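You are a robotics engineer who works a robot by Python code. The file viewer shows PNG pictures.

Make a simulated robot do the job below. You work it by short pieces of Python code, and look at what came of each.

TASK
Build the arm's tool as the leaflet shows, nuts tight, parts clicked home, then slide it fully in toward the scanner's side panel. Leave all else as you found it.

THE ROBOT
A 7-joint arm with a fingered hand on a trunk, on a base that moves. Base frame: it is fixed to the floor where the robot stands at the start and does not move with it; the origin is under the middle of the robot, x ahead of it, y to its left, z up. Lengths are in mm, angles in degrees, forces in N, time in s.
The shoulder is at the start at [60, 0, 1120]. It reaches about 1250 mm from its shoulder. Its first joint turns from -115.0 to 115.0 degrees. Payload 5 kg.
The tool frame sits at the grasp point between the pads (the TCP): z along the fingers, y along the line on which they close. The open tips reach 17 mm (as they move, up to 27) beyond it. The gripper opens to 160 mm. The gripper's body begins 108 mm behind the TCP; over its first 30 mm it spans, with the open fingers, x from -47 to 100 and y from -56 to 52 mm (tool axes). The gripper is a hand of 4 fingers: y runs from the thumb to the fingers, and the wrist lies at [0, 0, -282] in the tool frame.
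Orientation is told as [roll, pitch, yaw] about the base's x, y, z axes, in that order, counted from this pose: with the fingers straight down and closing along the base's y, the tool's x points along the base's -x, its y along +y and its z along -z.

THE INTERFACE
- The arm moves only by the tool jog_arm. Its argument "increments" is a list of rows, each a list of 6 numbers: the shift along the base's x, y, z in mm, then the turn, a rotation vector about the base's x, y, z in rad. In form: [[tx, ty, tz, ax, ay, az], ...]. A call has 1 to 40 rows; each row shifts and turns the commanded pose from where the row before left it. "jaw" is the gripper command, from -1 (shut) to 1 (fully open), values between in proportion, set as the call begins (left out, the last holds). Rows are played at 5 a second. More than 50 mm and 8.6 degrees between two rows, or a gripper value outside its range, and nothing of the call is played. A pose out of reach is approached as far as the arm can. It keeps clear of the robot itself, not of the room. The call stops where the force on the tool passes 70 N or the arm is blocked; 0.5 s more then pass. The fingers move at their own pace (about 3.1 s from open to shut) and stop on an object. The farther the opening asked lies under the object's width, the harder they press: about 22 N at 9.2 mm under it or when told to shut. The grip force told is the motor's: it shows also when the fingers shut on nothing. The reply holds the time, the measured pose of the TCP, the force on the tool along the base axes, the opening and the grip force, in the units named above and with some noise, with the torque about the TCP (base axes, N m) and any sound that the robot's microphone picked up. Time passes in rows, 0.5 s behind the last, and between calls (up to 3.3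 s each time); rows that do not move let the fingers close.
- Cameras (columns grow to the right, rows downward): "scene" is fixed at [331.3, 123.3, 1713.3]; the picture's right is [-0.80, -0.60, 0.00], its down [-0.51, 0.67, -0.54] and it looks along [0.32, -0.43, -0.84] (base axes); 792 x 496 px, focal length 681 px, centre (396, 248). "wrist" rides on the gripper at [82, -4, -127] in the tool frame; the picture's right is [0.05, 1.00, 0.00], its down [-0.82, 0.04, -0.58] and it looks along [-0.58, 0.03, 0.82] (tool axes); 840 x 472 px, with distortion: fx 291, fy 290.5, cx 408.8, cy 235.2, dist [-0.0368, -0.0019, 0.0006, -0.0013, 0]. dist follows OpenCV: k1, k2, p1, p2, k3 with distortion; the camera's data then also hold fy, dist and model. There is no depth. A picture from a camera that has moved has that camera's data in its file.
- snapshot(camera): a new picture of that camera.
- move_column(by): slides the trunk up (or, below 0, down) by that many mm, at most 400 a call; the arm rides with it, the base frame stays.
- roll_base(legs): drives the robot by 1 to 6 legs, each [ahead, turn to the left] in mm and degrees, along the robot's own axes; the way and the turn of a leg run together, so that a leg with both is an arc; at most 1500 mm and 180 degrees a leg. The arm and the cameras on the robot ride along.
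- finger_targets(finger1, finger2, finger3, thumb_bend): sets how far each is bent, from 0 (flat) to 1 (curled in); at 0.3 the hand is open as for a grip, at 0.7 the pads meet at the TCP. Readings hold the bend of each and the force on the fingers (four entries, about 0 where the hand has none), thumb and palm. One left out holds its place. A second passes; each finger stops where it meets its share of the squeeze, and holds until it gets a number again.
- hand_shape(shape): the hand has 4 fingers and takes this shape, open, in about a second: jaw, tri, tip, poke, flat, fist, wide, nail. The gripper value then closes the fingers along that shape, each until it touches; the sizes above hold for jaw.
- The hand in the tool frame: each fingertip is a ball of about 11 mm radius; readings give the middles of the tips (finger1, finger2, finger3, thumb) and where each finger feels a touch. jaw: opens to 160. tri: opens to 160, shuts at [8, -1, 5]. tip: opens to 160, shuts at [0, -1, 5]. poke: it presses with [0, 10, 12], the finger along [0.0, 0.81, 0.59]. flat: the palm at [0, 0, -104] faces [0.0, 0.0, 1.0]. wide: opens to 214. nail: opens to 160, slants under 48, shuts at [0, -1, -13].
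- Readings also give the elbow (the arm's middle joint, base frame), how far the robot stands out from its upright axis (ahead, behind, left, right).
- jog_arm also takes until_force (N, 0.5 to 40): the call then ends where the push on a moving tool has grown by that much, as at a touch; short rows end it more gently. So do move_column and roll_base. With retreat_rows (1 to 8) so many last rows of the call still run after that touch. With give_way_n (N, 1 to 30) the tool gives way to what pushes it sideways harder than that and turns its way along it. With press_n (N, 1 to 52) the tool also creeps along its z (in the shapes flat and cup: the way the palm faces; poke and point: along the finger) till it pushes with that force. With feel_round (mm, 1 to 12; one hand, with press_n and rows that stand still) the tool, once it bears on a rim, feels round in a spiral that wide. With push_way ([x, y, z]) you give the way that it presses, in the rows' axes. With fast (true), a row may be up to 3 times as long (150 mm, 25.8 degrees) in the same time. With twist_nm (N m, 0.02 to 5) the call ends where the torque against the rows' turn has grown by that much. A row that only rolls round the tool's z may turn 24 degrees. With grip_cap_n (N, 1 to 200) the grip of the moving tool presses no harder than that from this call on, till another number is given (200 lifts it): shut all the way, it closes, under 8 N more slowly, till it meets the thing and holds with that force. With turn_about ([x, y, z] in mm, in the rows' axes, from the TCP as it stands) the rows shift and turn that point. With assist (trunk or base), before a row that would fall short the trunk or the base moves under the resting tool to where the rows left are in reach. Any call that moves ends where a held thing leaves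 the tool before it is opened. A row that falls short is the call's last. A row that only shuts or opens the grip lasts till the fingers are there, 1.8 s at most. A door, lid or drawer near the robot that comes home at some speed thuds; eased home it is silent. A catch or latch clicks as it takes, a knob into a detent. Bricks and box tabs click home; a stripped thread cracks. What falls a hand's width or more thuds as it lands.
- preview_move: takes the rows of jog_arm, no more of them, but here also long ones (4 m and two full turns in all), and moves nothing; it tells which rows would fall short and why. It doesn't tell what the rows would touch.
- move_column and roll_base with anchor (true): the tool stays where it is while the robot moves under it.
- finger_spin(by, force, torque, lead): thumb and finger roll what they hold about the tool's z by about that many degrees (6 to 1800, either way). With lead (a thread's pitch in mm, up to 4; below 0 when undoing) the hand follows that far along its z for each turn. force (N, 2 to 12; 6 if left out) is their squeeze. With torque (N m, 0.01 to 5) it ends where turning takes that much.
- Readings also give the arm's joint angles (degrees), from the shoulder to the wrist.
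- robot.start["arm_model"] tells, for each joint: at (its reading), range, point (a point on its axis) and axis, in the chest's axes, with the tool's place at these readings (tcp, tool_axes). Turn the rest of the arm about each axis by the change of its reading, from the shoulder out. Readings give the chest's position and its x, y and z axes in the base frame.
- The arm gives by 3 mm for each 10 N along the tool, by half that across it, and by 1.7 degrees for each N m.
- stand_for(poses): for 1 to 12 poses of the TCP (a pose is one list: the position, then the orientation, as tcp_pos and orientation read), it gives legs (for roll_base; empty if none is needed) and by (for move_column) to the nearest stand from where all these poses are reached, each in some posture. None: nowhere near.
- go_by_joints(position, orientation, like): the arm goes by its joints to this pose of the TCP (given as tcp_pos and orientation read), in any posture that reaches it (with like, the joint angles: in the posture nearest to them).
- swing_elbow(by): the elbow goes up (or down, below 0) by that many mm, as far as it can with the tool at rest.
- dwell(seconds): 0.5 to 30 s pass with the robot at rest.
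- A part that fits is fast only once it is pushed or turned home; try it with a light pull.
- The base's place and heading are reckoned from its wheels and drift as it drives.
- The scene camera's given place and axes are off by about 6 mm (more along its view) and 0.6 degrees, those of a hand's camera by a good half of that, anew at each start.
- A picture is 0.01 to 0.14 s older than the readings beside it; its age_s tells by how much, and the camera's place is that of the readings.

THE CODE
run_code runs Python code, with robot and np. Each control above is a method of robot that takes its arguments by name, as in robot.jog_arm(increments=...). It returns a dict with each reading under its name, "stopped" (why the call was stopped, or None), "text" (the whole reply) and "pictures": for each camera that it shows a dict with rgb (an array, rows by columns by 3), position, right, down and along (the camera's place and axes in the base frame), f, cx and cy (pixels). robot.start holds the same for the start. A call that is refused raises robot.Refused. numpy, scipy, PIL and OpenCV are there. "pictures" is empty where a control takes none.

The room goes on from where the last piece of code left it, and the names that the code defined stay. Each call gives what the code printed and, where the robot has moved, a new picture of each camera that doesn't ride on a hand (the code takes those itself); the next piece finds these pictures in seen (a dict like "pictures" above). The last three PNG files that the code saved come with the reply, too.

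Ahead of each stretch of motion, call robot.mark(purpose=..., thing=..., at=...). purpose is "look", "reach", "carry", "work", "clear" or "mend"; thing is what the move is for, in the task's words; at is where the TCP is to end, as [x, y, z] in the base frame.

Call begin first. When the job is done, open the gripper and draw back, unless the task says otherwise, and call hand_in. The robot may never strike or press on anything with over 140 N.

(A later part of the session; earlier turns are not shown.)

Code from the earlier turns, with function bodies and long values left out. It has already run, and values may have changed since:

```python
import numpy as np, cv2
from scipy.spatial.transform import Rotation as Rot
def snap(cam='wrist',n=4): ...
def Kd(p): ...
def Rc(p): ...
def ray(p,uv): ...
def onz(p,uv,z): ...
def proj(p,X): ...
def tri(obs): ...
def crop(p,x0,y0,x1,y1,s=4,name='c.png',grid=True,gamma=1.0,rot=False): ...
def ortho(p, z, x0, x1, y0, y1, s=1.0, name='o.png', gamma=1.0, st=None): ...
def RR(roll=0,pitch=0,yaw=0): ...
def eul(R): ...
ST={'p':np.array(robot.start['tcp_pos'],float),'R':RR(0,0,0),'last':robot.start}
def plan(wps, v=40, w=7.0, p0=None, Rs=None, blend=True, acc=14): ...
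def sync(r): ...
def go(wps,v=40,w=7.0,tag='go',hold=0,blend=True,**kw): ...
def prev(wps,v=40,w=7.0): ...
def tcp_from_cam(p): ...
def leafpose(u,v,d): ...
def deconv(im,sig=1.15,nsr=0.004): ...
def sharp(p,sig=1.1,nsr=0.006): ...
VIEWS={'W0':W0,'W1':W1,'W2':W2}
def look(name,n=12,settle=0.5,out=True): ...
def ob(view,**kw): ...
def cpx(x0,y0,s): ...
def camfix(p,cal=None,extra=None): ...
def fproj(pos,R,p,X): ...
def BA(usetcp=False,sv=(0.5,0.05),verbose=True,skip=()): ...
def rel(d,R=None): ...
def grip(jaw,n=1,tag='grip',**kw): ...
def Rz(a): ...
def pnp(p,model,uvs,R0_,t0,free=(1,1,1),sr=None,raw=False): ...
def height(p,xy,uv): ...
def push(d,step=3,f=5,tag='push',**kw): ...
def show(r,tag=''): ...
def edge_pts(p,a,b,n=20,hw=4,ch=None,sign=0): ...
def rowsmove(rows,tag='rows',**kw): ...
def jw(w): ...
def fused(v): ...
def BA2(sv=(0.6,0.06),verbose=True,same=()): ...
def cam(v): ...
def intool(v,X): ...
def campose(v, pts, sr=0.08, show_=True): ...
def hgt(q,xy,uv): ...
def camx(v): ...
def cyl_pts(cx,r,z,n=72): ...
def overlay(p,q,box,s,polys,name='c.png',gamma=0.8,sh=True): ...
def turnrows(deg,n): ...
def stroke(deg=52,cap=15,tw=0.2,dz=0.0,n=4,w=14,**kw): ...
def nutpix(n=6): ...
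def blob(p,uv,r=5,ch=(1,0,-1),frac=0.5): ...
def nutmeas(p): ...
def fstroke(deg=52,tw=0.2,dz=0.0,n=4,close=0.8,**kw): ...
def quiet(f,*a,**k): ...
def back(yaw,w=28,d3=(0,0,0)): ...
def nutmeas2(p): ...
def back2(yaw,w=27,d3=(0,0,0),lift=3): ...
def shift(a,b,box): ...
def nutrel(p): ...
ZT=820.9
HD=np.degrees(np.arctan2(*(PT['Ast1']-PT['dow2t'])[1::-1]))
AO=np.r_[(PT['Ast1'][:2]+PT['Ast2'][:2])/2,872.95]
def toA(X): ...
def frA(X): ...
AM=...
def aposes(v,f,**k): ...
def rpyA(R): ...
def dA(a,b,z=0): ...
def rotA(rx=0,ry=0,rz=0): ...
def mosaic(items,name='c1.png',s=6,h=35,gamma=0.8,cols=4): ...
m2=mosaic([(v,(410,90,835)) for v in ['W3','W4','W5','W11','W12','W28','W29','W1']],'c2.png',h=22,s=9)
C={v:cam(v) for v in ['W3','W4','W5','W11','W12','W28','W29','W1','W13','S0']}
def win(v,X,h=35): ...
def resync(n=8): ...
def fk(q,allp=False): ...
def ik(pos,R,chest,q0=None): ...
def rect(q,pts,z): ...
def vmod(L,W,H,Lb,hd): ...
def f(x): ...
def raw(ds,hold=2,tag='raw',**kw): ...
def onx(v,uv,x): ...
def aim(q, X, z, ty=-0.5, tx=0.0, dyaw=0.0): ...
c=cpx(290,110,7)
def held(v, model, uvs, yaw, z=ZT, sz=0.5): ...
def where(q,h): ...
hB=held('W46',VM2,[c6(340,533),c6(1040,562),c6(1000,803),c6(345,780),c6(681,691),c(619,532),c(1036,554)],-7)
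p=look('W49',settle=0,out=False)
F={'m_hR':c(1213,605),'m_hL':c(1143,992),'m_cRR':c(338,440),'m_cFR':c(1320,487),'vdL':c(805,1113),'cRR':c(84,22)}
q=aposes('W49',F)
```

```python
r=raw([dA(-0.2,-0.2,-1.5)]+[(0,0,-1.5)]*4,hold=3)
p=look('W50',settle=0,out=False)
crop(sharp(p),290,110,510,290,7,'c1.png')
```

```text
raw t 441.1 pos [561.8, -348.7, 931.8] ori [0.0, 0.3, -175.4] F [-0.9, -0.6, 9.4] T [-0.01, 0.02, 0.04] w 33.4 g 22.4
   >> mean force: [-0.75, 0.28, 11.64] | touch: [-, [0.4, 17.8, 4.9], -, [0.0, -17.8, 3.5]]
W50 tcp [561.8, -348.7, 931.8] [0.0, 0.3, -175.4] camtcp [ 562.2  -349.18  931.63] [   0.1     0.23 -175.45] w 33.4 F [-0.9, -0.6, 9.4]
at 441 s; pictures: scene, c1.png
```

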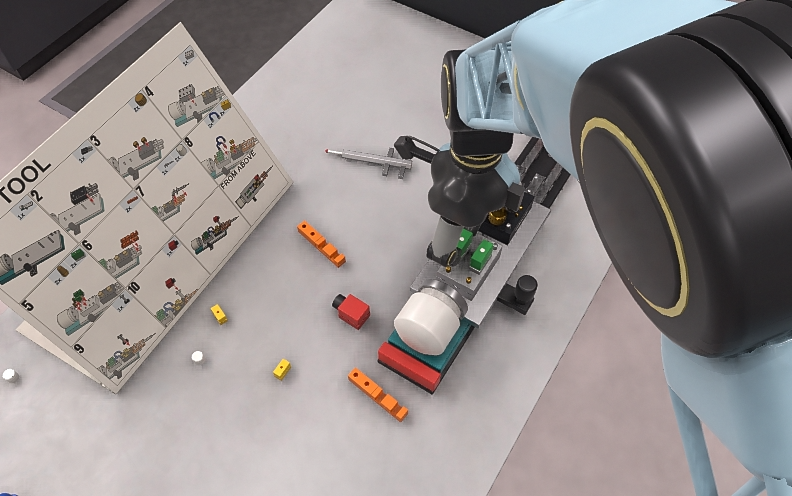

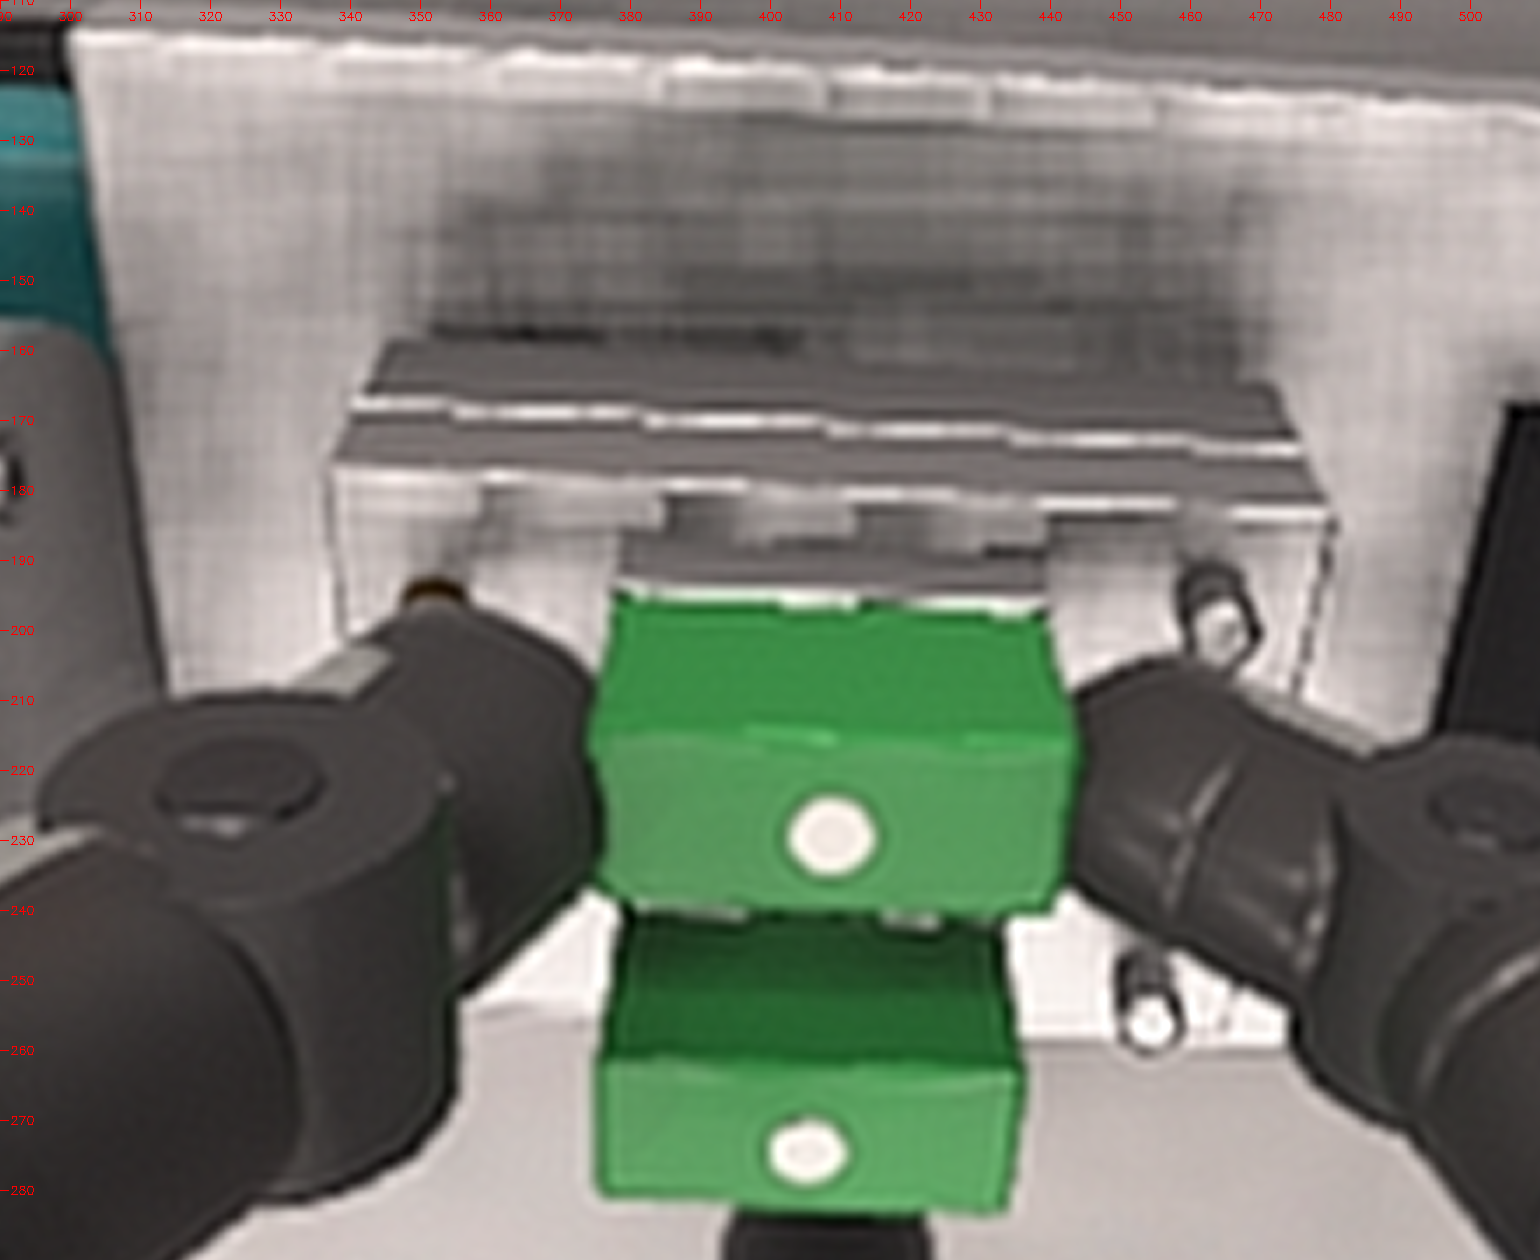

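```python
print(r['text'][-200:])
F={'m_hR':c(1224,632),'m_hL':c(1150,1022),'m_cRR':c(330,466),'m_cFR':c(1337,514),'vdL':c(808,1152),'cRR':c(68,29)}
q=aposes('W50',F);where(q,hB)
r=raw([(0,0,-1.25)]*2,hold=3)
```

```text
ot x, y, heading: [-29.6, -3.9, -0.2]
stands out: [700.0, 310.0, 350.0, 455.0]
chest position: [-31.3, 0.3, 1120.0]
chest axes: [[1.0, -0.0032, 0.0003], [0.0032, 1.0, -0.0002], [-0.0003, 0.0002, 1.0]]
 campose W50 [ 0.81  0.6   0.65 -0.01  0.   -0.  ] T [ 562.78 -348.34  932.55] res [0.7 0.4 0.7 0.3 1.2 0.4]
 part in A [-102.99   16.02   29.57] [ 0.19 -0.15  0.41]
raw t 442.2 pos [562.3, -347.3, 931.0] ori [0.1, 0.3, -175.4] F [-1.5, 0.4, 12.6] T [-0.05, 0.02, -0.02] w 33.4 g 21.6
   >> mean force: [-1.63, 0.64, 12.16] | touch: [-, [0.0, 18.2, 5.5], -, [-0.4, -17.8, 2.8]] | heard: snap
at 442 s; pictures: scene
```

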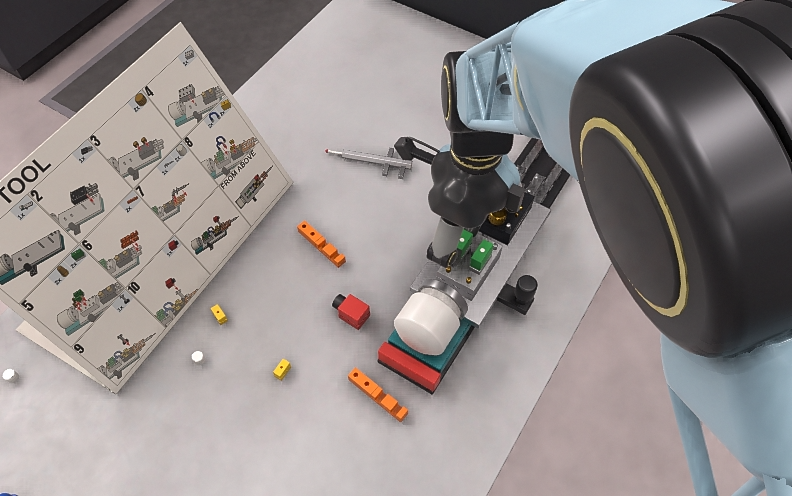

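```python
r=raw([(-0.2,0,2.55)]*3,hold=3,tag='pull')
if r['mean force'][2]<-1.0:
    robot.mark(purpose='clear',thing='green valve',at=[563,-347,985])
    r=grip(jw(44),tag='open')
    print(ST['p'],eul(ST['R']))
    r=go([rel((0,0,48))],v=30)
    p=look('W51',settle=0)
```

```text
pull t 443.5 pos [562.6, -348.8, 932.0] ori [0.0, 0.2, -175.4] F [-0.8, -0.8, -0.8] T [0.0, 0.02, 0.04] w 33.1 g 21.8
   >> mean force: [-0.3, -0.9, -0.85] | touch: [-, [0.3, 18.4, 5.2], -, [-0.3, -18.0, 4.2]]
at 444 s; pictures: scene
```

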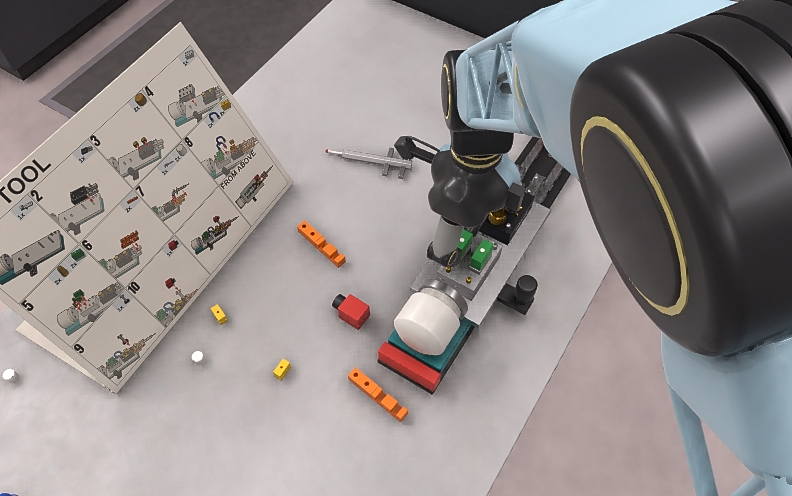

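```python
r=raw([(0,0,0.9)],hold=3,tag='pull')
if r['mean force'][2]<-1.5:
    robot.mark(purpose='clear',thing='green valve',at=[563,-347,985])
    r=grip(jw(44),tag='open')
    print(ST['p'],eul(ST['R']))
    r=go([rel((0,0,48))],v=30)
    p=look('W51',settle=0)
crop(sharp(VIEWS['W45']),215,185,270,235,14,'c1.png',gamma=0.8)
```

```text
pull t 444.4 pos [562.7, -348.8, 932.1] ori [0.0, 0.2, -175.4] F [-0.4, 0.1, -1.9] T [0.0, -0.02, 0.01] w 33.0 g 21.6
   >> mean force: [-0.7, -0.08, -2.68] | touch: [-, [-0.2, 18.0, 4.7], -, [-0.3, -18.1, 4.1]]
open t 445.9 pos [562.1, -348.2, 932.6] ori [0.0, 0.3, -175.4] F [0.0, -0.3, -0.8] T [-0.01, -0.02, 0.02] w 44.3 g 0.0
   >> mean force: [-0.3, -0.04, -0.7]
   tips [[29.9, 119.7, -11.3], [0.2, 31.8, 5.9], [-30.3, 119.0, -9.9], [0.8, -35.2, 3.4]] ff [0.1, 0.1, 0.0, 0.0, 0.0, 0.0]
[ 562.08 -346.93  933.25] [   0.     0.  -175.6]
go t 447.0 pos [563.6, -347.9, 981.2] ori [0.1, 0.3, -175.4] F [-0.6, -0.2, -0.2] T [0.01, 0.0, 0.0] w 43.8 g 0.1
   err [ 1.52 -0.97 -0.05] q [13.5, 29.3, -25.0, 105.4, 16.1, 48.6, 38.8]
W51 tcp [563.6, -347.9, 981.2] [0.1, 0.3, -175.4] camtcp [ 563.46 -350.96  982.02] [   0.12    0.31 -175.47] w 43.8 F [-0.6, -0.2, -0.2]
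at 447 s; pictures: scene, w.png, c1.png
```

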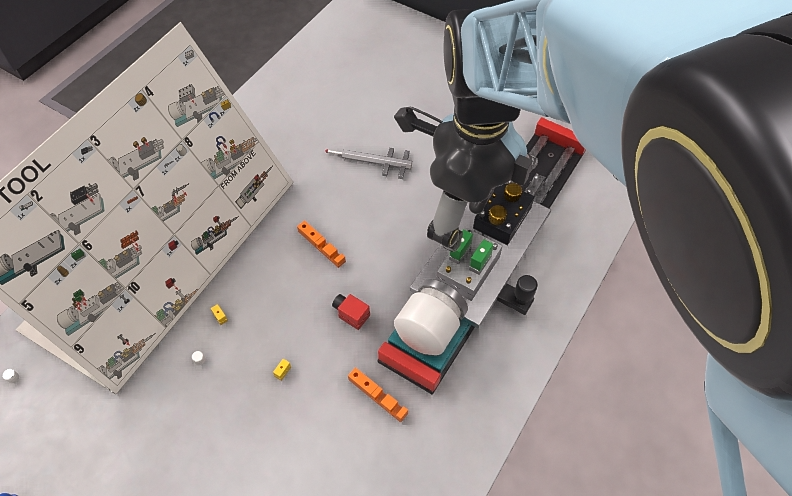

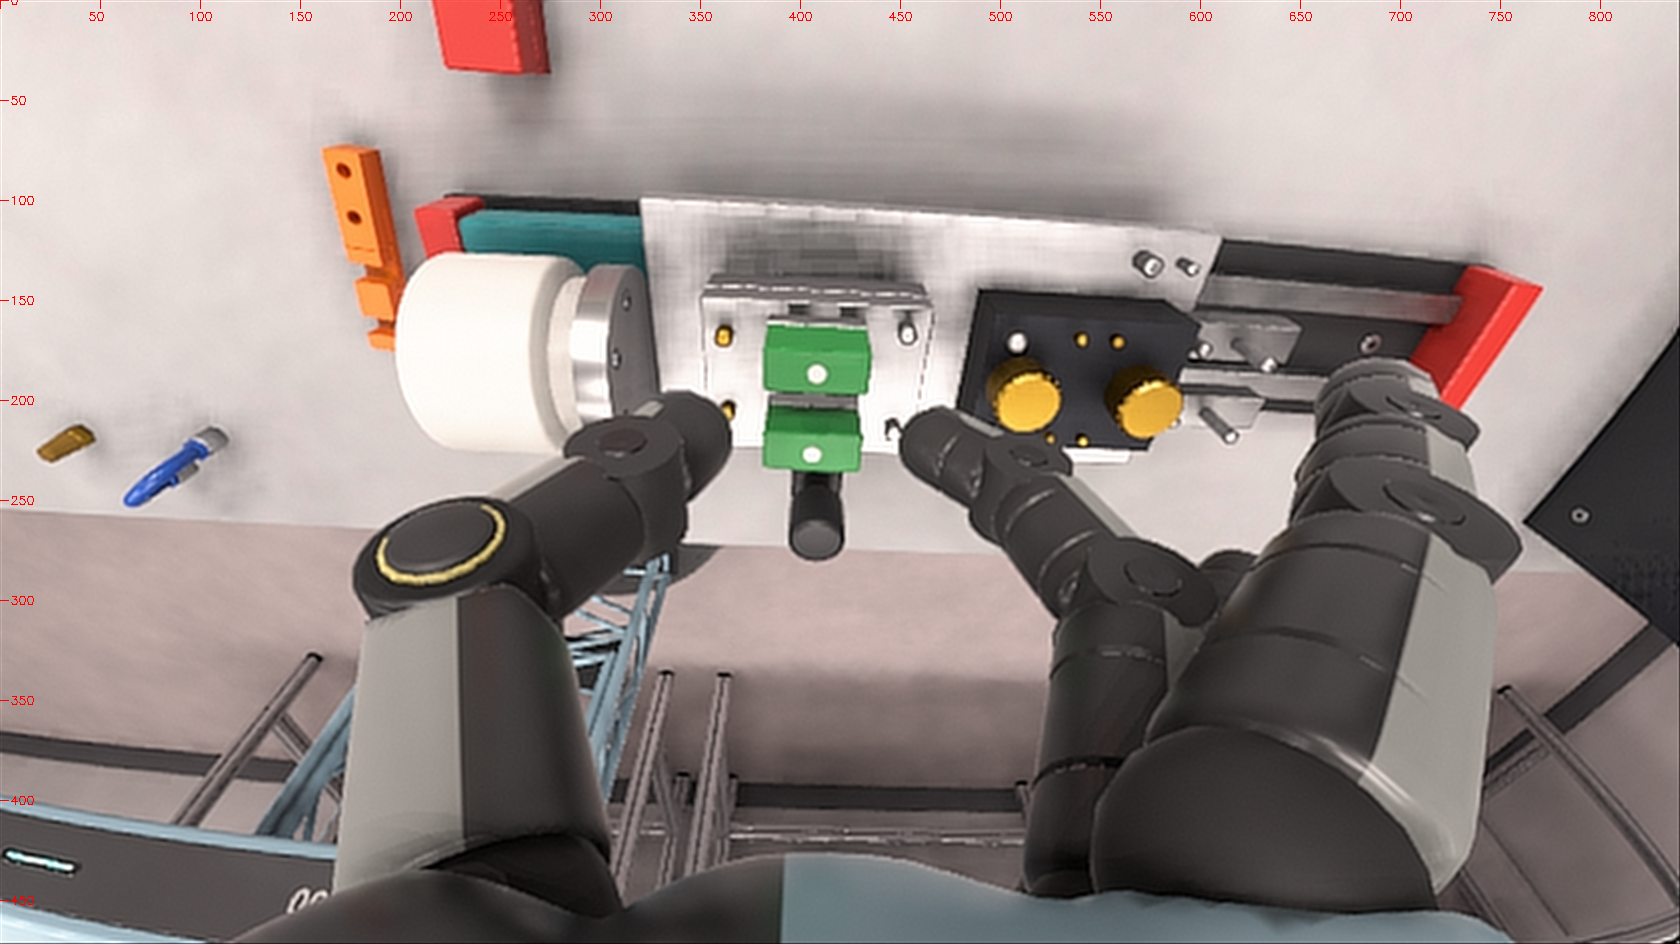

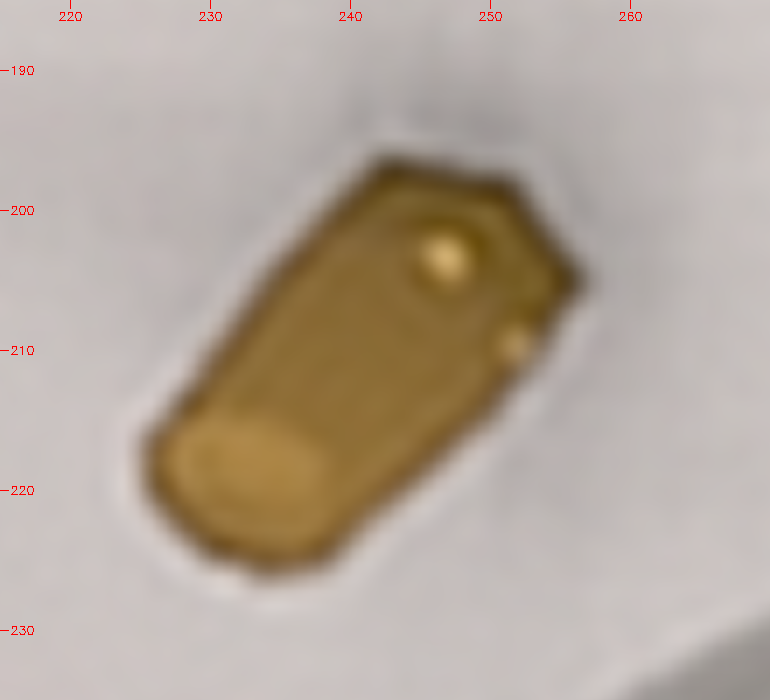

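```python
c=cpx(215,185,14);q=cam('W45')
V=np.array([onz(q,c(*u),ZT) for u in [(385,153),(520,176),(590,283)]]);ctr=V[0]+V[2]-V[1];print(V,ctr,np.linalg.norm(V[1]-V[0]),np.linalg.norm(V[2]-V[1]))
print(hgt(q,ctr,c(250,478)))
print(tri([(q,c(250,478)),(C['W11'],m2(1310,270)),(C['W28'],m2(567,660)),(C['W29'],m2(970,667))]))
ST['p']=np.array([563.0,-348.0,981.3]);ST['R']=RR(0.05,0.15,-175.45)
robot.mark(purpose='reach',thing='brass silencer',at=[411,96,845])
wps=[((556,-325,993),RR(0,0,-170)),((490,-120,990),RR(0,0,-122)),((420,75,925),RR(0,0,-88)),((411,96,884),RR(0,0,-85.4))]
prev(wps,v=42)
```

```text
[[409.53 101.84 820.9 ]
 [416.67  99.91 820.9 ]
 [418.15  92.93 820.9 ]] [411.01  94.86 820.9 ] 7.391569344773635 7.134622883847405
(np.float64(844.166692669141), np.float64(0.2737368152723029))
(array([410.83,  95.5 , 844.81]), [0.44, 0.04, 1.0, 0.6])
16 every row is in reach
fingertips at the last pose, as now bent (base frame): [[532.0, 136.0, 899.0], [442.0, 99.0, 877.0], [534.0, 76.0, 897.0], [376.0, 94.0, 880.0]]
at 447 s; pictures: scene
```

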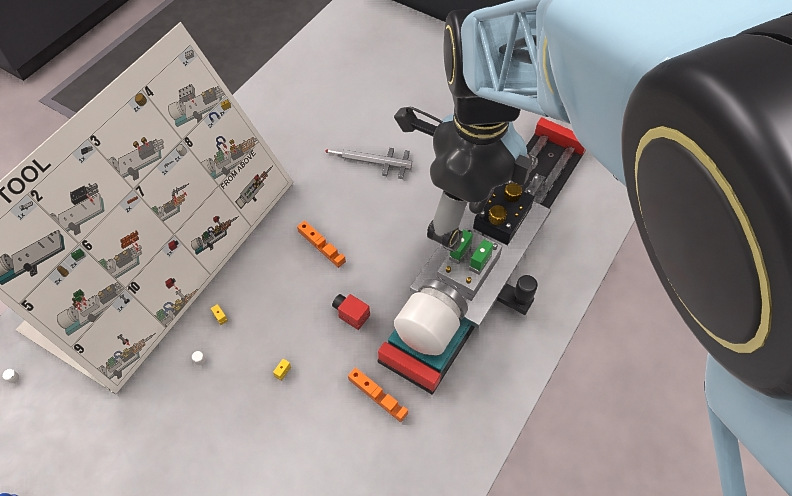

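```python
wps[-1]=((411.3,95.2,884),RR(0,0,-85.4))
r=go(wps,v=42,jaw=jw(26),hold=1)
p=look('W52',out=False)
crop(sharp(p),360,140,460,250,10,'c1.png',gamma=0.8)
```

```text
go t 450.8 pos [408.0, 96.7, 885.3] ori [0.0, -0.3, -85.6] F [0.6, 0.2, 0.2] T [0.01, -0.03, 0.0] w 26.4 g 0.1
   err [-3.3  1.5  1.3] q [-13.7, 17.4, 1.1, 142.2, -1.4, 20.5, 11.3]
W52 tcp [408.1, 96.6, 885.3] [0.0, -0.2, -85.6] camtcp [409.4   94.54 884.04] [  0.01  -0.13 -85.62] w 26.4 F [0.7, -0.8, -0.2]
at 451 s; pictures: scene, c1.png
```

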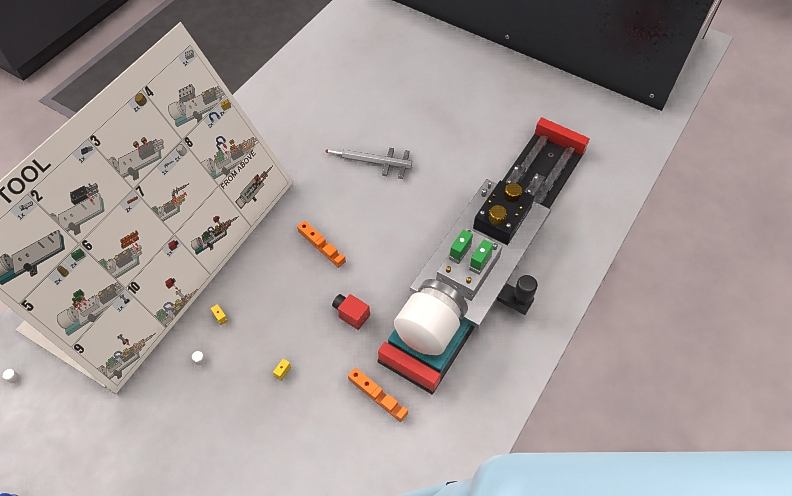

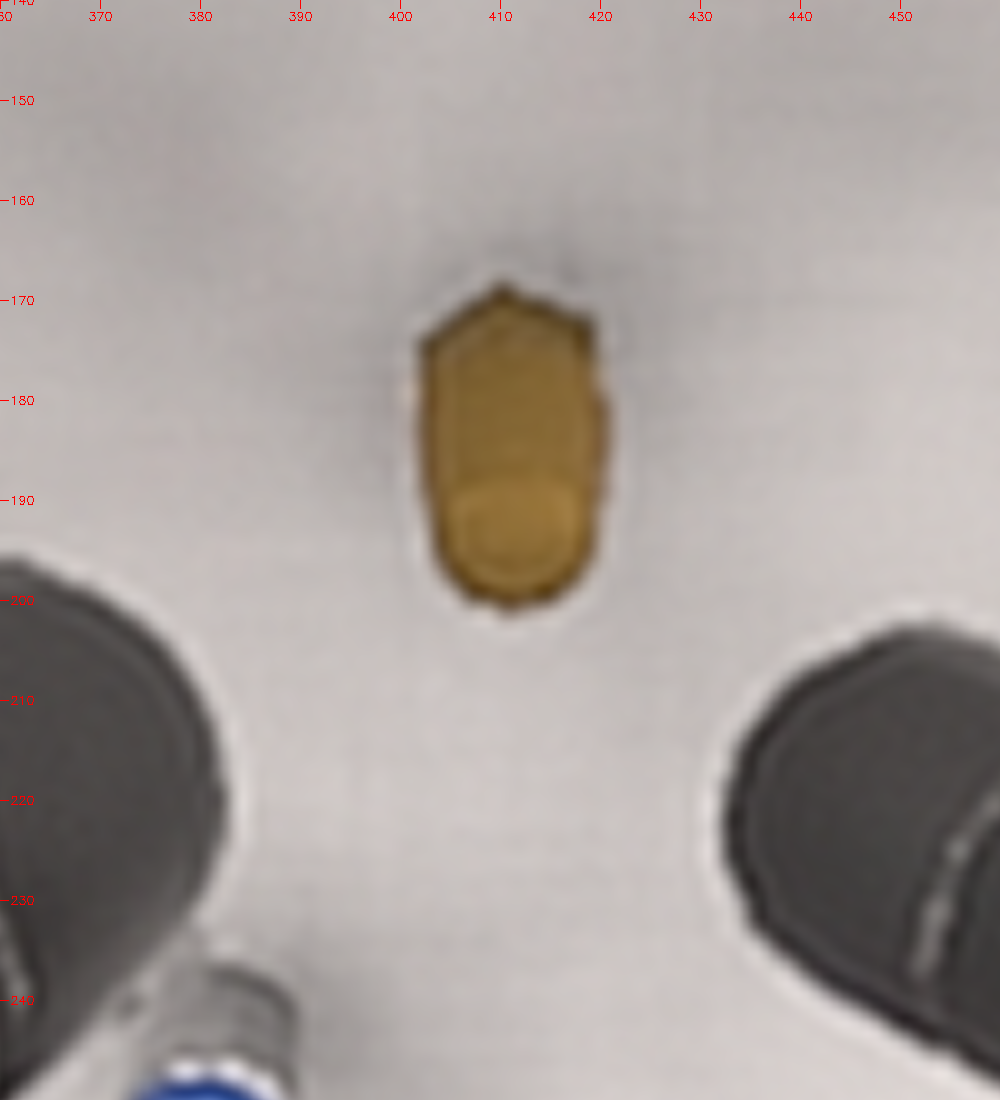

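```python
c=cpx(360,140,10);q=cam('W52')
V=np.array([onz(q,c(*u),ZT) for u in [(418,345),(503,283),(595,325)]]);ctr=V[0]+V[2]-V[1];print(ctr,hgt(q,ctr,c(515,545)))
top=onz(q,c(515,545),ZT+23.8);print(top,q['T'])
def Rtx(a): return Rot.from_euler('x',a,degrees=True).as_matrix()
def Rty(a): return Rot.from_euler('y',a,degrees=True).as_matrix()
def aim3(q,X,R,tp=(0,-0.5,4.3),zabs=True):
    # commanded TCP that puts tool point tp on world point X as seen in q
    p=ST['p']+(np.array(X)-R@np.array(tp))-q['T']; return p
Rt=RR(0,0,-85.4)@Rtx(-5)
X=np.r_[(top[:2]+ctr[:2])/2,ZT+18.0];pt=aim3(q,X,Rt);print(pt,eul(Rt))
r=go([(pt+[0,0,22],Rt),(pt,None)],v=18,hold=1)
p=look('W53',out=False)
crop(sharp(p),360,160,460,260,10,'c1.png',gamma=0.8)
```

```text
[410.8   93.21 820.9 ] (np.float64(845.0114426161456), np.float64(0.33537464876112705))
[411.15  93.09 844.7 ] [408.68  95.67 885.23]
[413.71  92.69 842.  ] [  5.    0.  -85.4]
go t 452.4 pos [411.5, 94.4, 842.9] ori [5.1, -0.2, -85.4] F [-0.2, -0.1, -0.1] T [-0.01, 0.03, 0.0] w 26.4 g 0.1
   err [-2.21  1.71  0.9 ] q [-16.4, 22.4, -1.7, 145.5, -3.5, 7.1, 13.6]
W53 tcp [411.5, 94.5, 842.9] [5.1, -0.2, -85.4] camtcp [412.11  93.95 843.29] [  5.2   -0.13 -85.57] w 26.4 F [0.1, 0.5, 0.3]
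at 453 s; pictures: scene, c1.png
```

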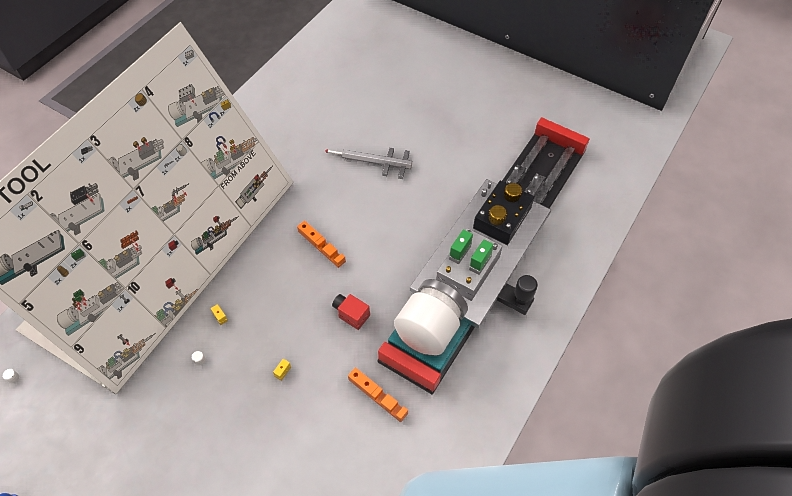

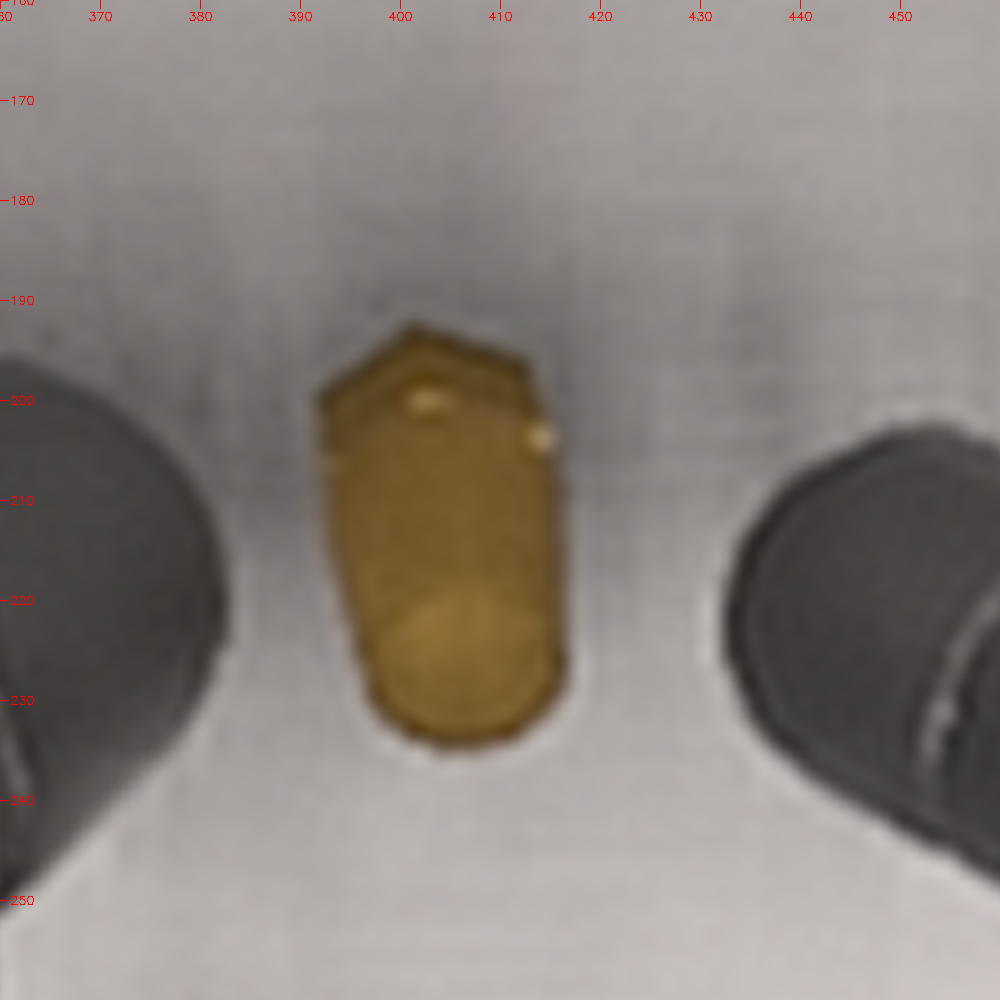

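```python
c=cpx(360,160,10);q=cam('W53')
V=np.array([onz(q,c(*u),ZT) for u in [(316,398),(413,320),(530,362)]]);ctr=V[0]+V[2]-V[1];top=onz(q,c(467,673),ZT+23.8)
X=np.r_[top[:2]*0.6+ctr[:2]*0.4,ZT+18];tl=(X-q['T'])@q['TR'];print(ctr,top,tl)
d=q['TR']@np.array([tl[0]-0.0,tl[1]+0.3,0]);d[2]=0;print(d)
r=raw([d],hold=1)
r=grip(-1)
p=look('W54',out=False)
crop(sharp(p),360,160,460,260,10,'c1.png',gamma=0.8)
```

```text
[410.91  94.78 820.9 ] [411.11  94.39 844.7 ] [ 0.36 -1.09  4.1 ]
[-0.81  0.3   0.  ]
raw t 453.3 pos [411.5, 94.4, 842.9] ori [5.1, -0.2, -85.4] F [0.3, -0.3, 0.1] T [-0.01, -0.01, 0.01] w 26.4 g 0.0
grip t 454.6 pos [411.5, 94.5, 842.8] ori [5.1, -0.2, -85.4] F [0.1, 0.0, -0.1] T [0.0, 0.0, -0.03] w 9.0 g 22.2
   >> mean force: [0.08, -0.24, 0.12] | touch: [-, [1.6, 7.1, 6.2], -, [0.2, -5.2, 4.9]]
   tips [[29.4, 121.2, -11.6], [-0.3, 15.2, 5.5], [-29.8, 119.6, -10.7], [-0.2, -14.4, 3.6]] ff [0.0, 13.5, 0.0, 0.0, 13.4, 0.0]
W54 tcp [411.5, 94.5, 842.8] [5.1, -0.2, -85.4] camtcp [412.16  93.95 843.29] [  5.19  -0.13 -85.58] w 9.4 F [-0.7, -0.3, 0.7]
at 455 s; pictures: scene, c1.png
```

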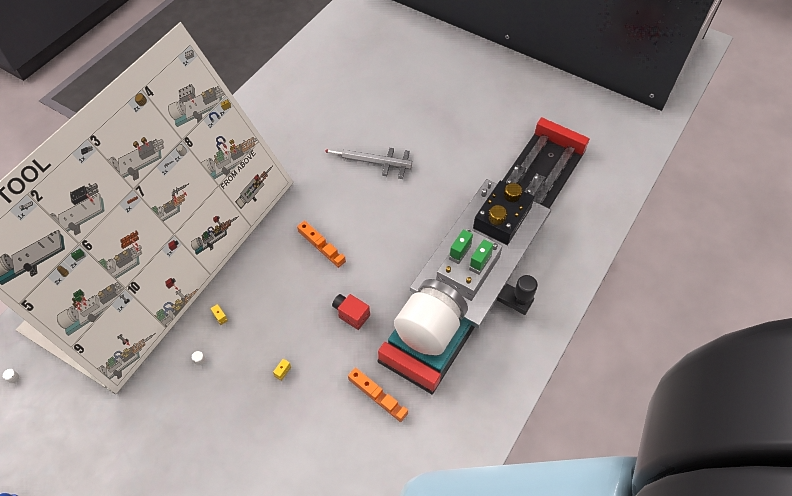

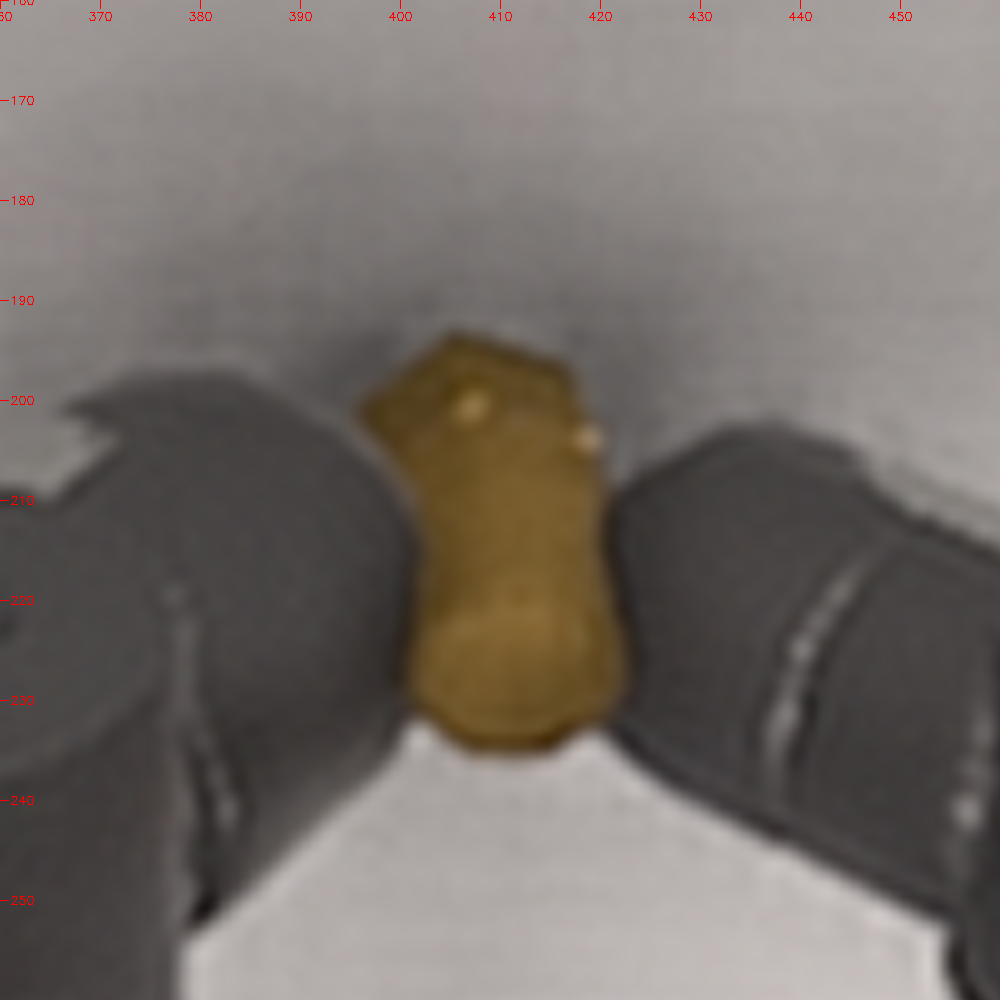

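```python
def silpose(v,hexv,topuv,c):
    q=cam(v);V=np.array([onz(q,c(*u),ZT) for u in hexv]);ctr=V[0]+V[2]-V[1];top=onz(q,c(*topuv),ZT+23.8)
    print(' base',ctr,'top',top,'tool',(ctr-q['T'])@q['TR'],'dz',q['T'][2]-ZT)
    b=np.r_[(ctr[:2]+top[:2])/2,ZT]
    return ((b-q['position'])@Rc(q),Rc(q).T@Rz(HD)),b-q['T']
hS,off=silpose('W54',[(358,408),(456,328),(574,368)],(513,678),cpx(360,160,10))
tg=frA((-137.3,-16.0,0))-off
robot.mark(purpose='carry',thing='brass silencer',at=[tg[0],tg[1],924])
r=go([rel((0,0,55)),((470,-120,992),None),((tg[0]-3,tg[1]+12,992),None),((tg[0],tg[1],955),None)],v=40,hold=1)
p=look('W55')
crop(sharp(p),345,75,535,245,8,'c1.png')
crop(sharp(p),355,265,475,375,9,'c2.png',gamma=0.8)
```

```text
base [413.51  94.5  820.9 ] top [413.57  94.31 844.7 ] tool [ 0.17 -0.27 22.16] dz 22.09304209351626
go t 459.0 pos [526.8, -317.4, 954.4] ori [5.1, -0.1, -85.4] F [1.6, 0.2, 0.0] T [-0.02, 0.04, 0.0] w 9.3 g 22.1
   >> touch: [-, [1.2, 7.8, 5.9], -, [0.5, -4.4, 4.6]]
   err [ 0.67 -0.27 -0.6 ] q [28.0, 23.7, -6.8, 116.5, 9.9, 36.3, -46.6]
W55 tcp [526.6, -317.2, 954.7] [5.1, -0.2, -85.4] camtcp [ 525.71 -317.39  953.86] [  5.14  -0.05 -85.6 ] w 9.3 F [0.3, -0.8, -0.7]
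at 460 s; pictures: scene, w.png, c1.png, c2.png
```

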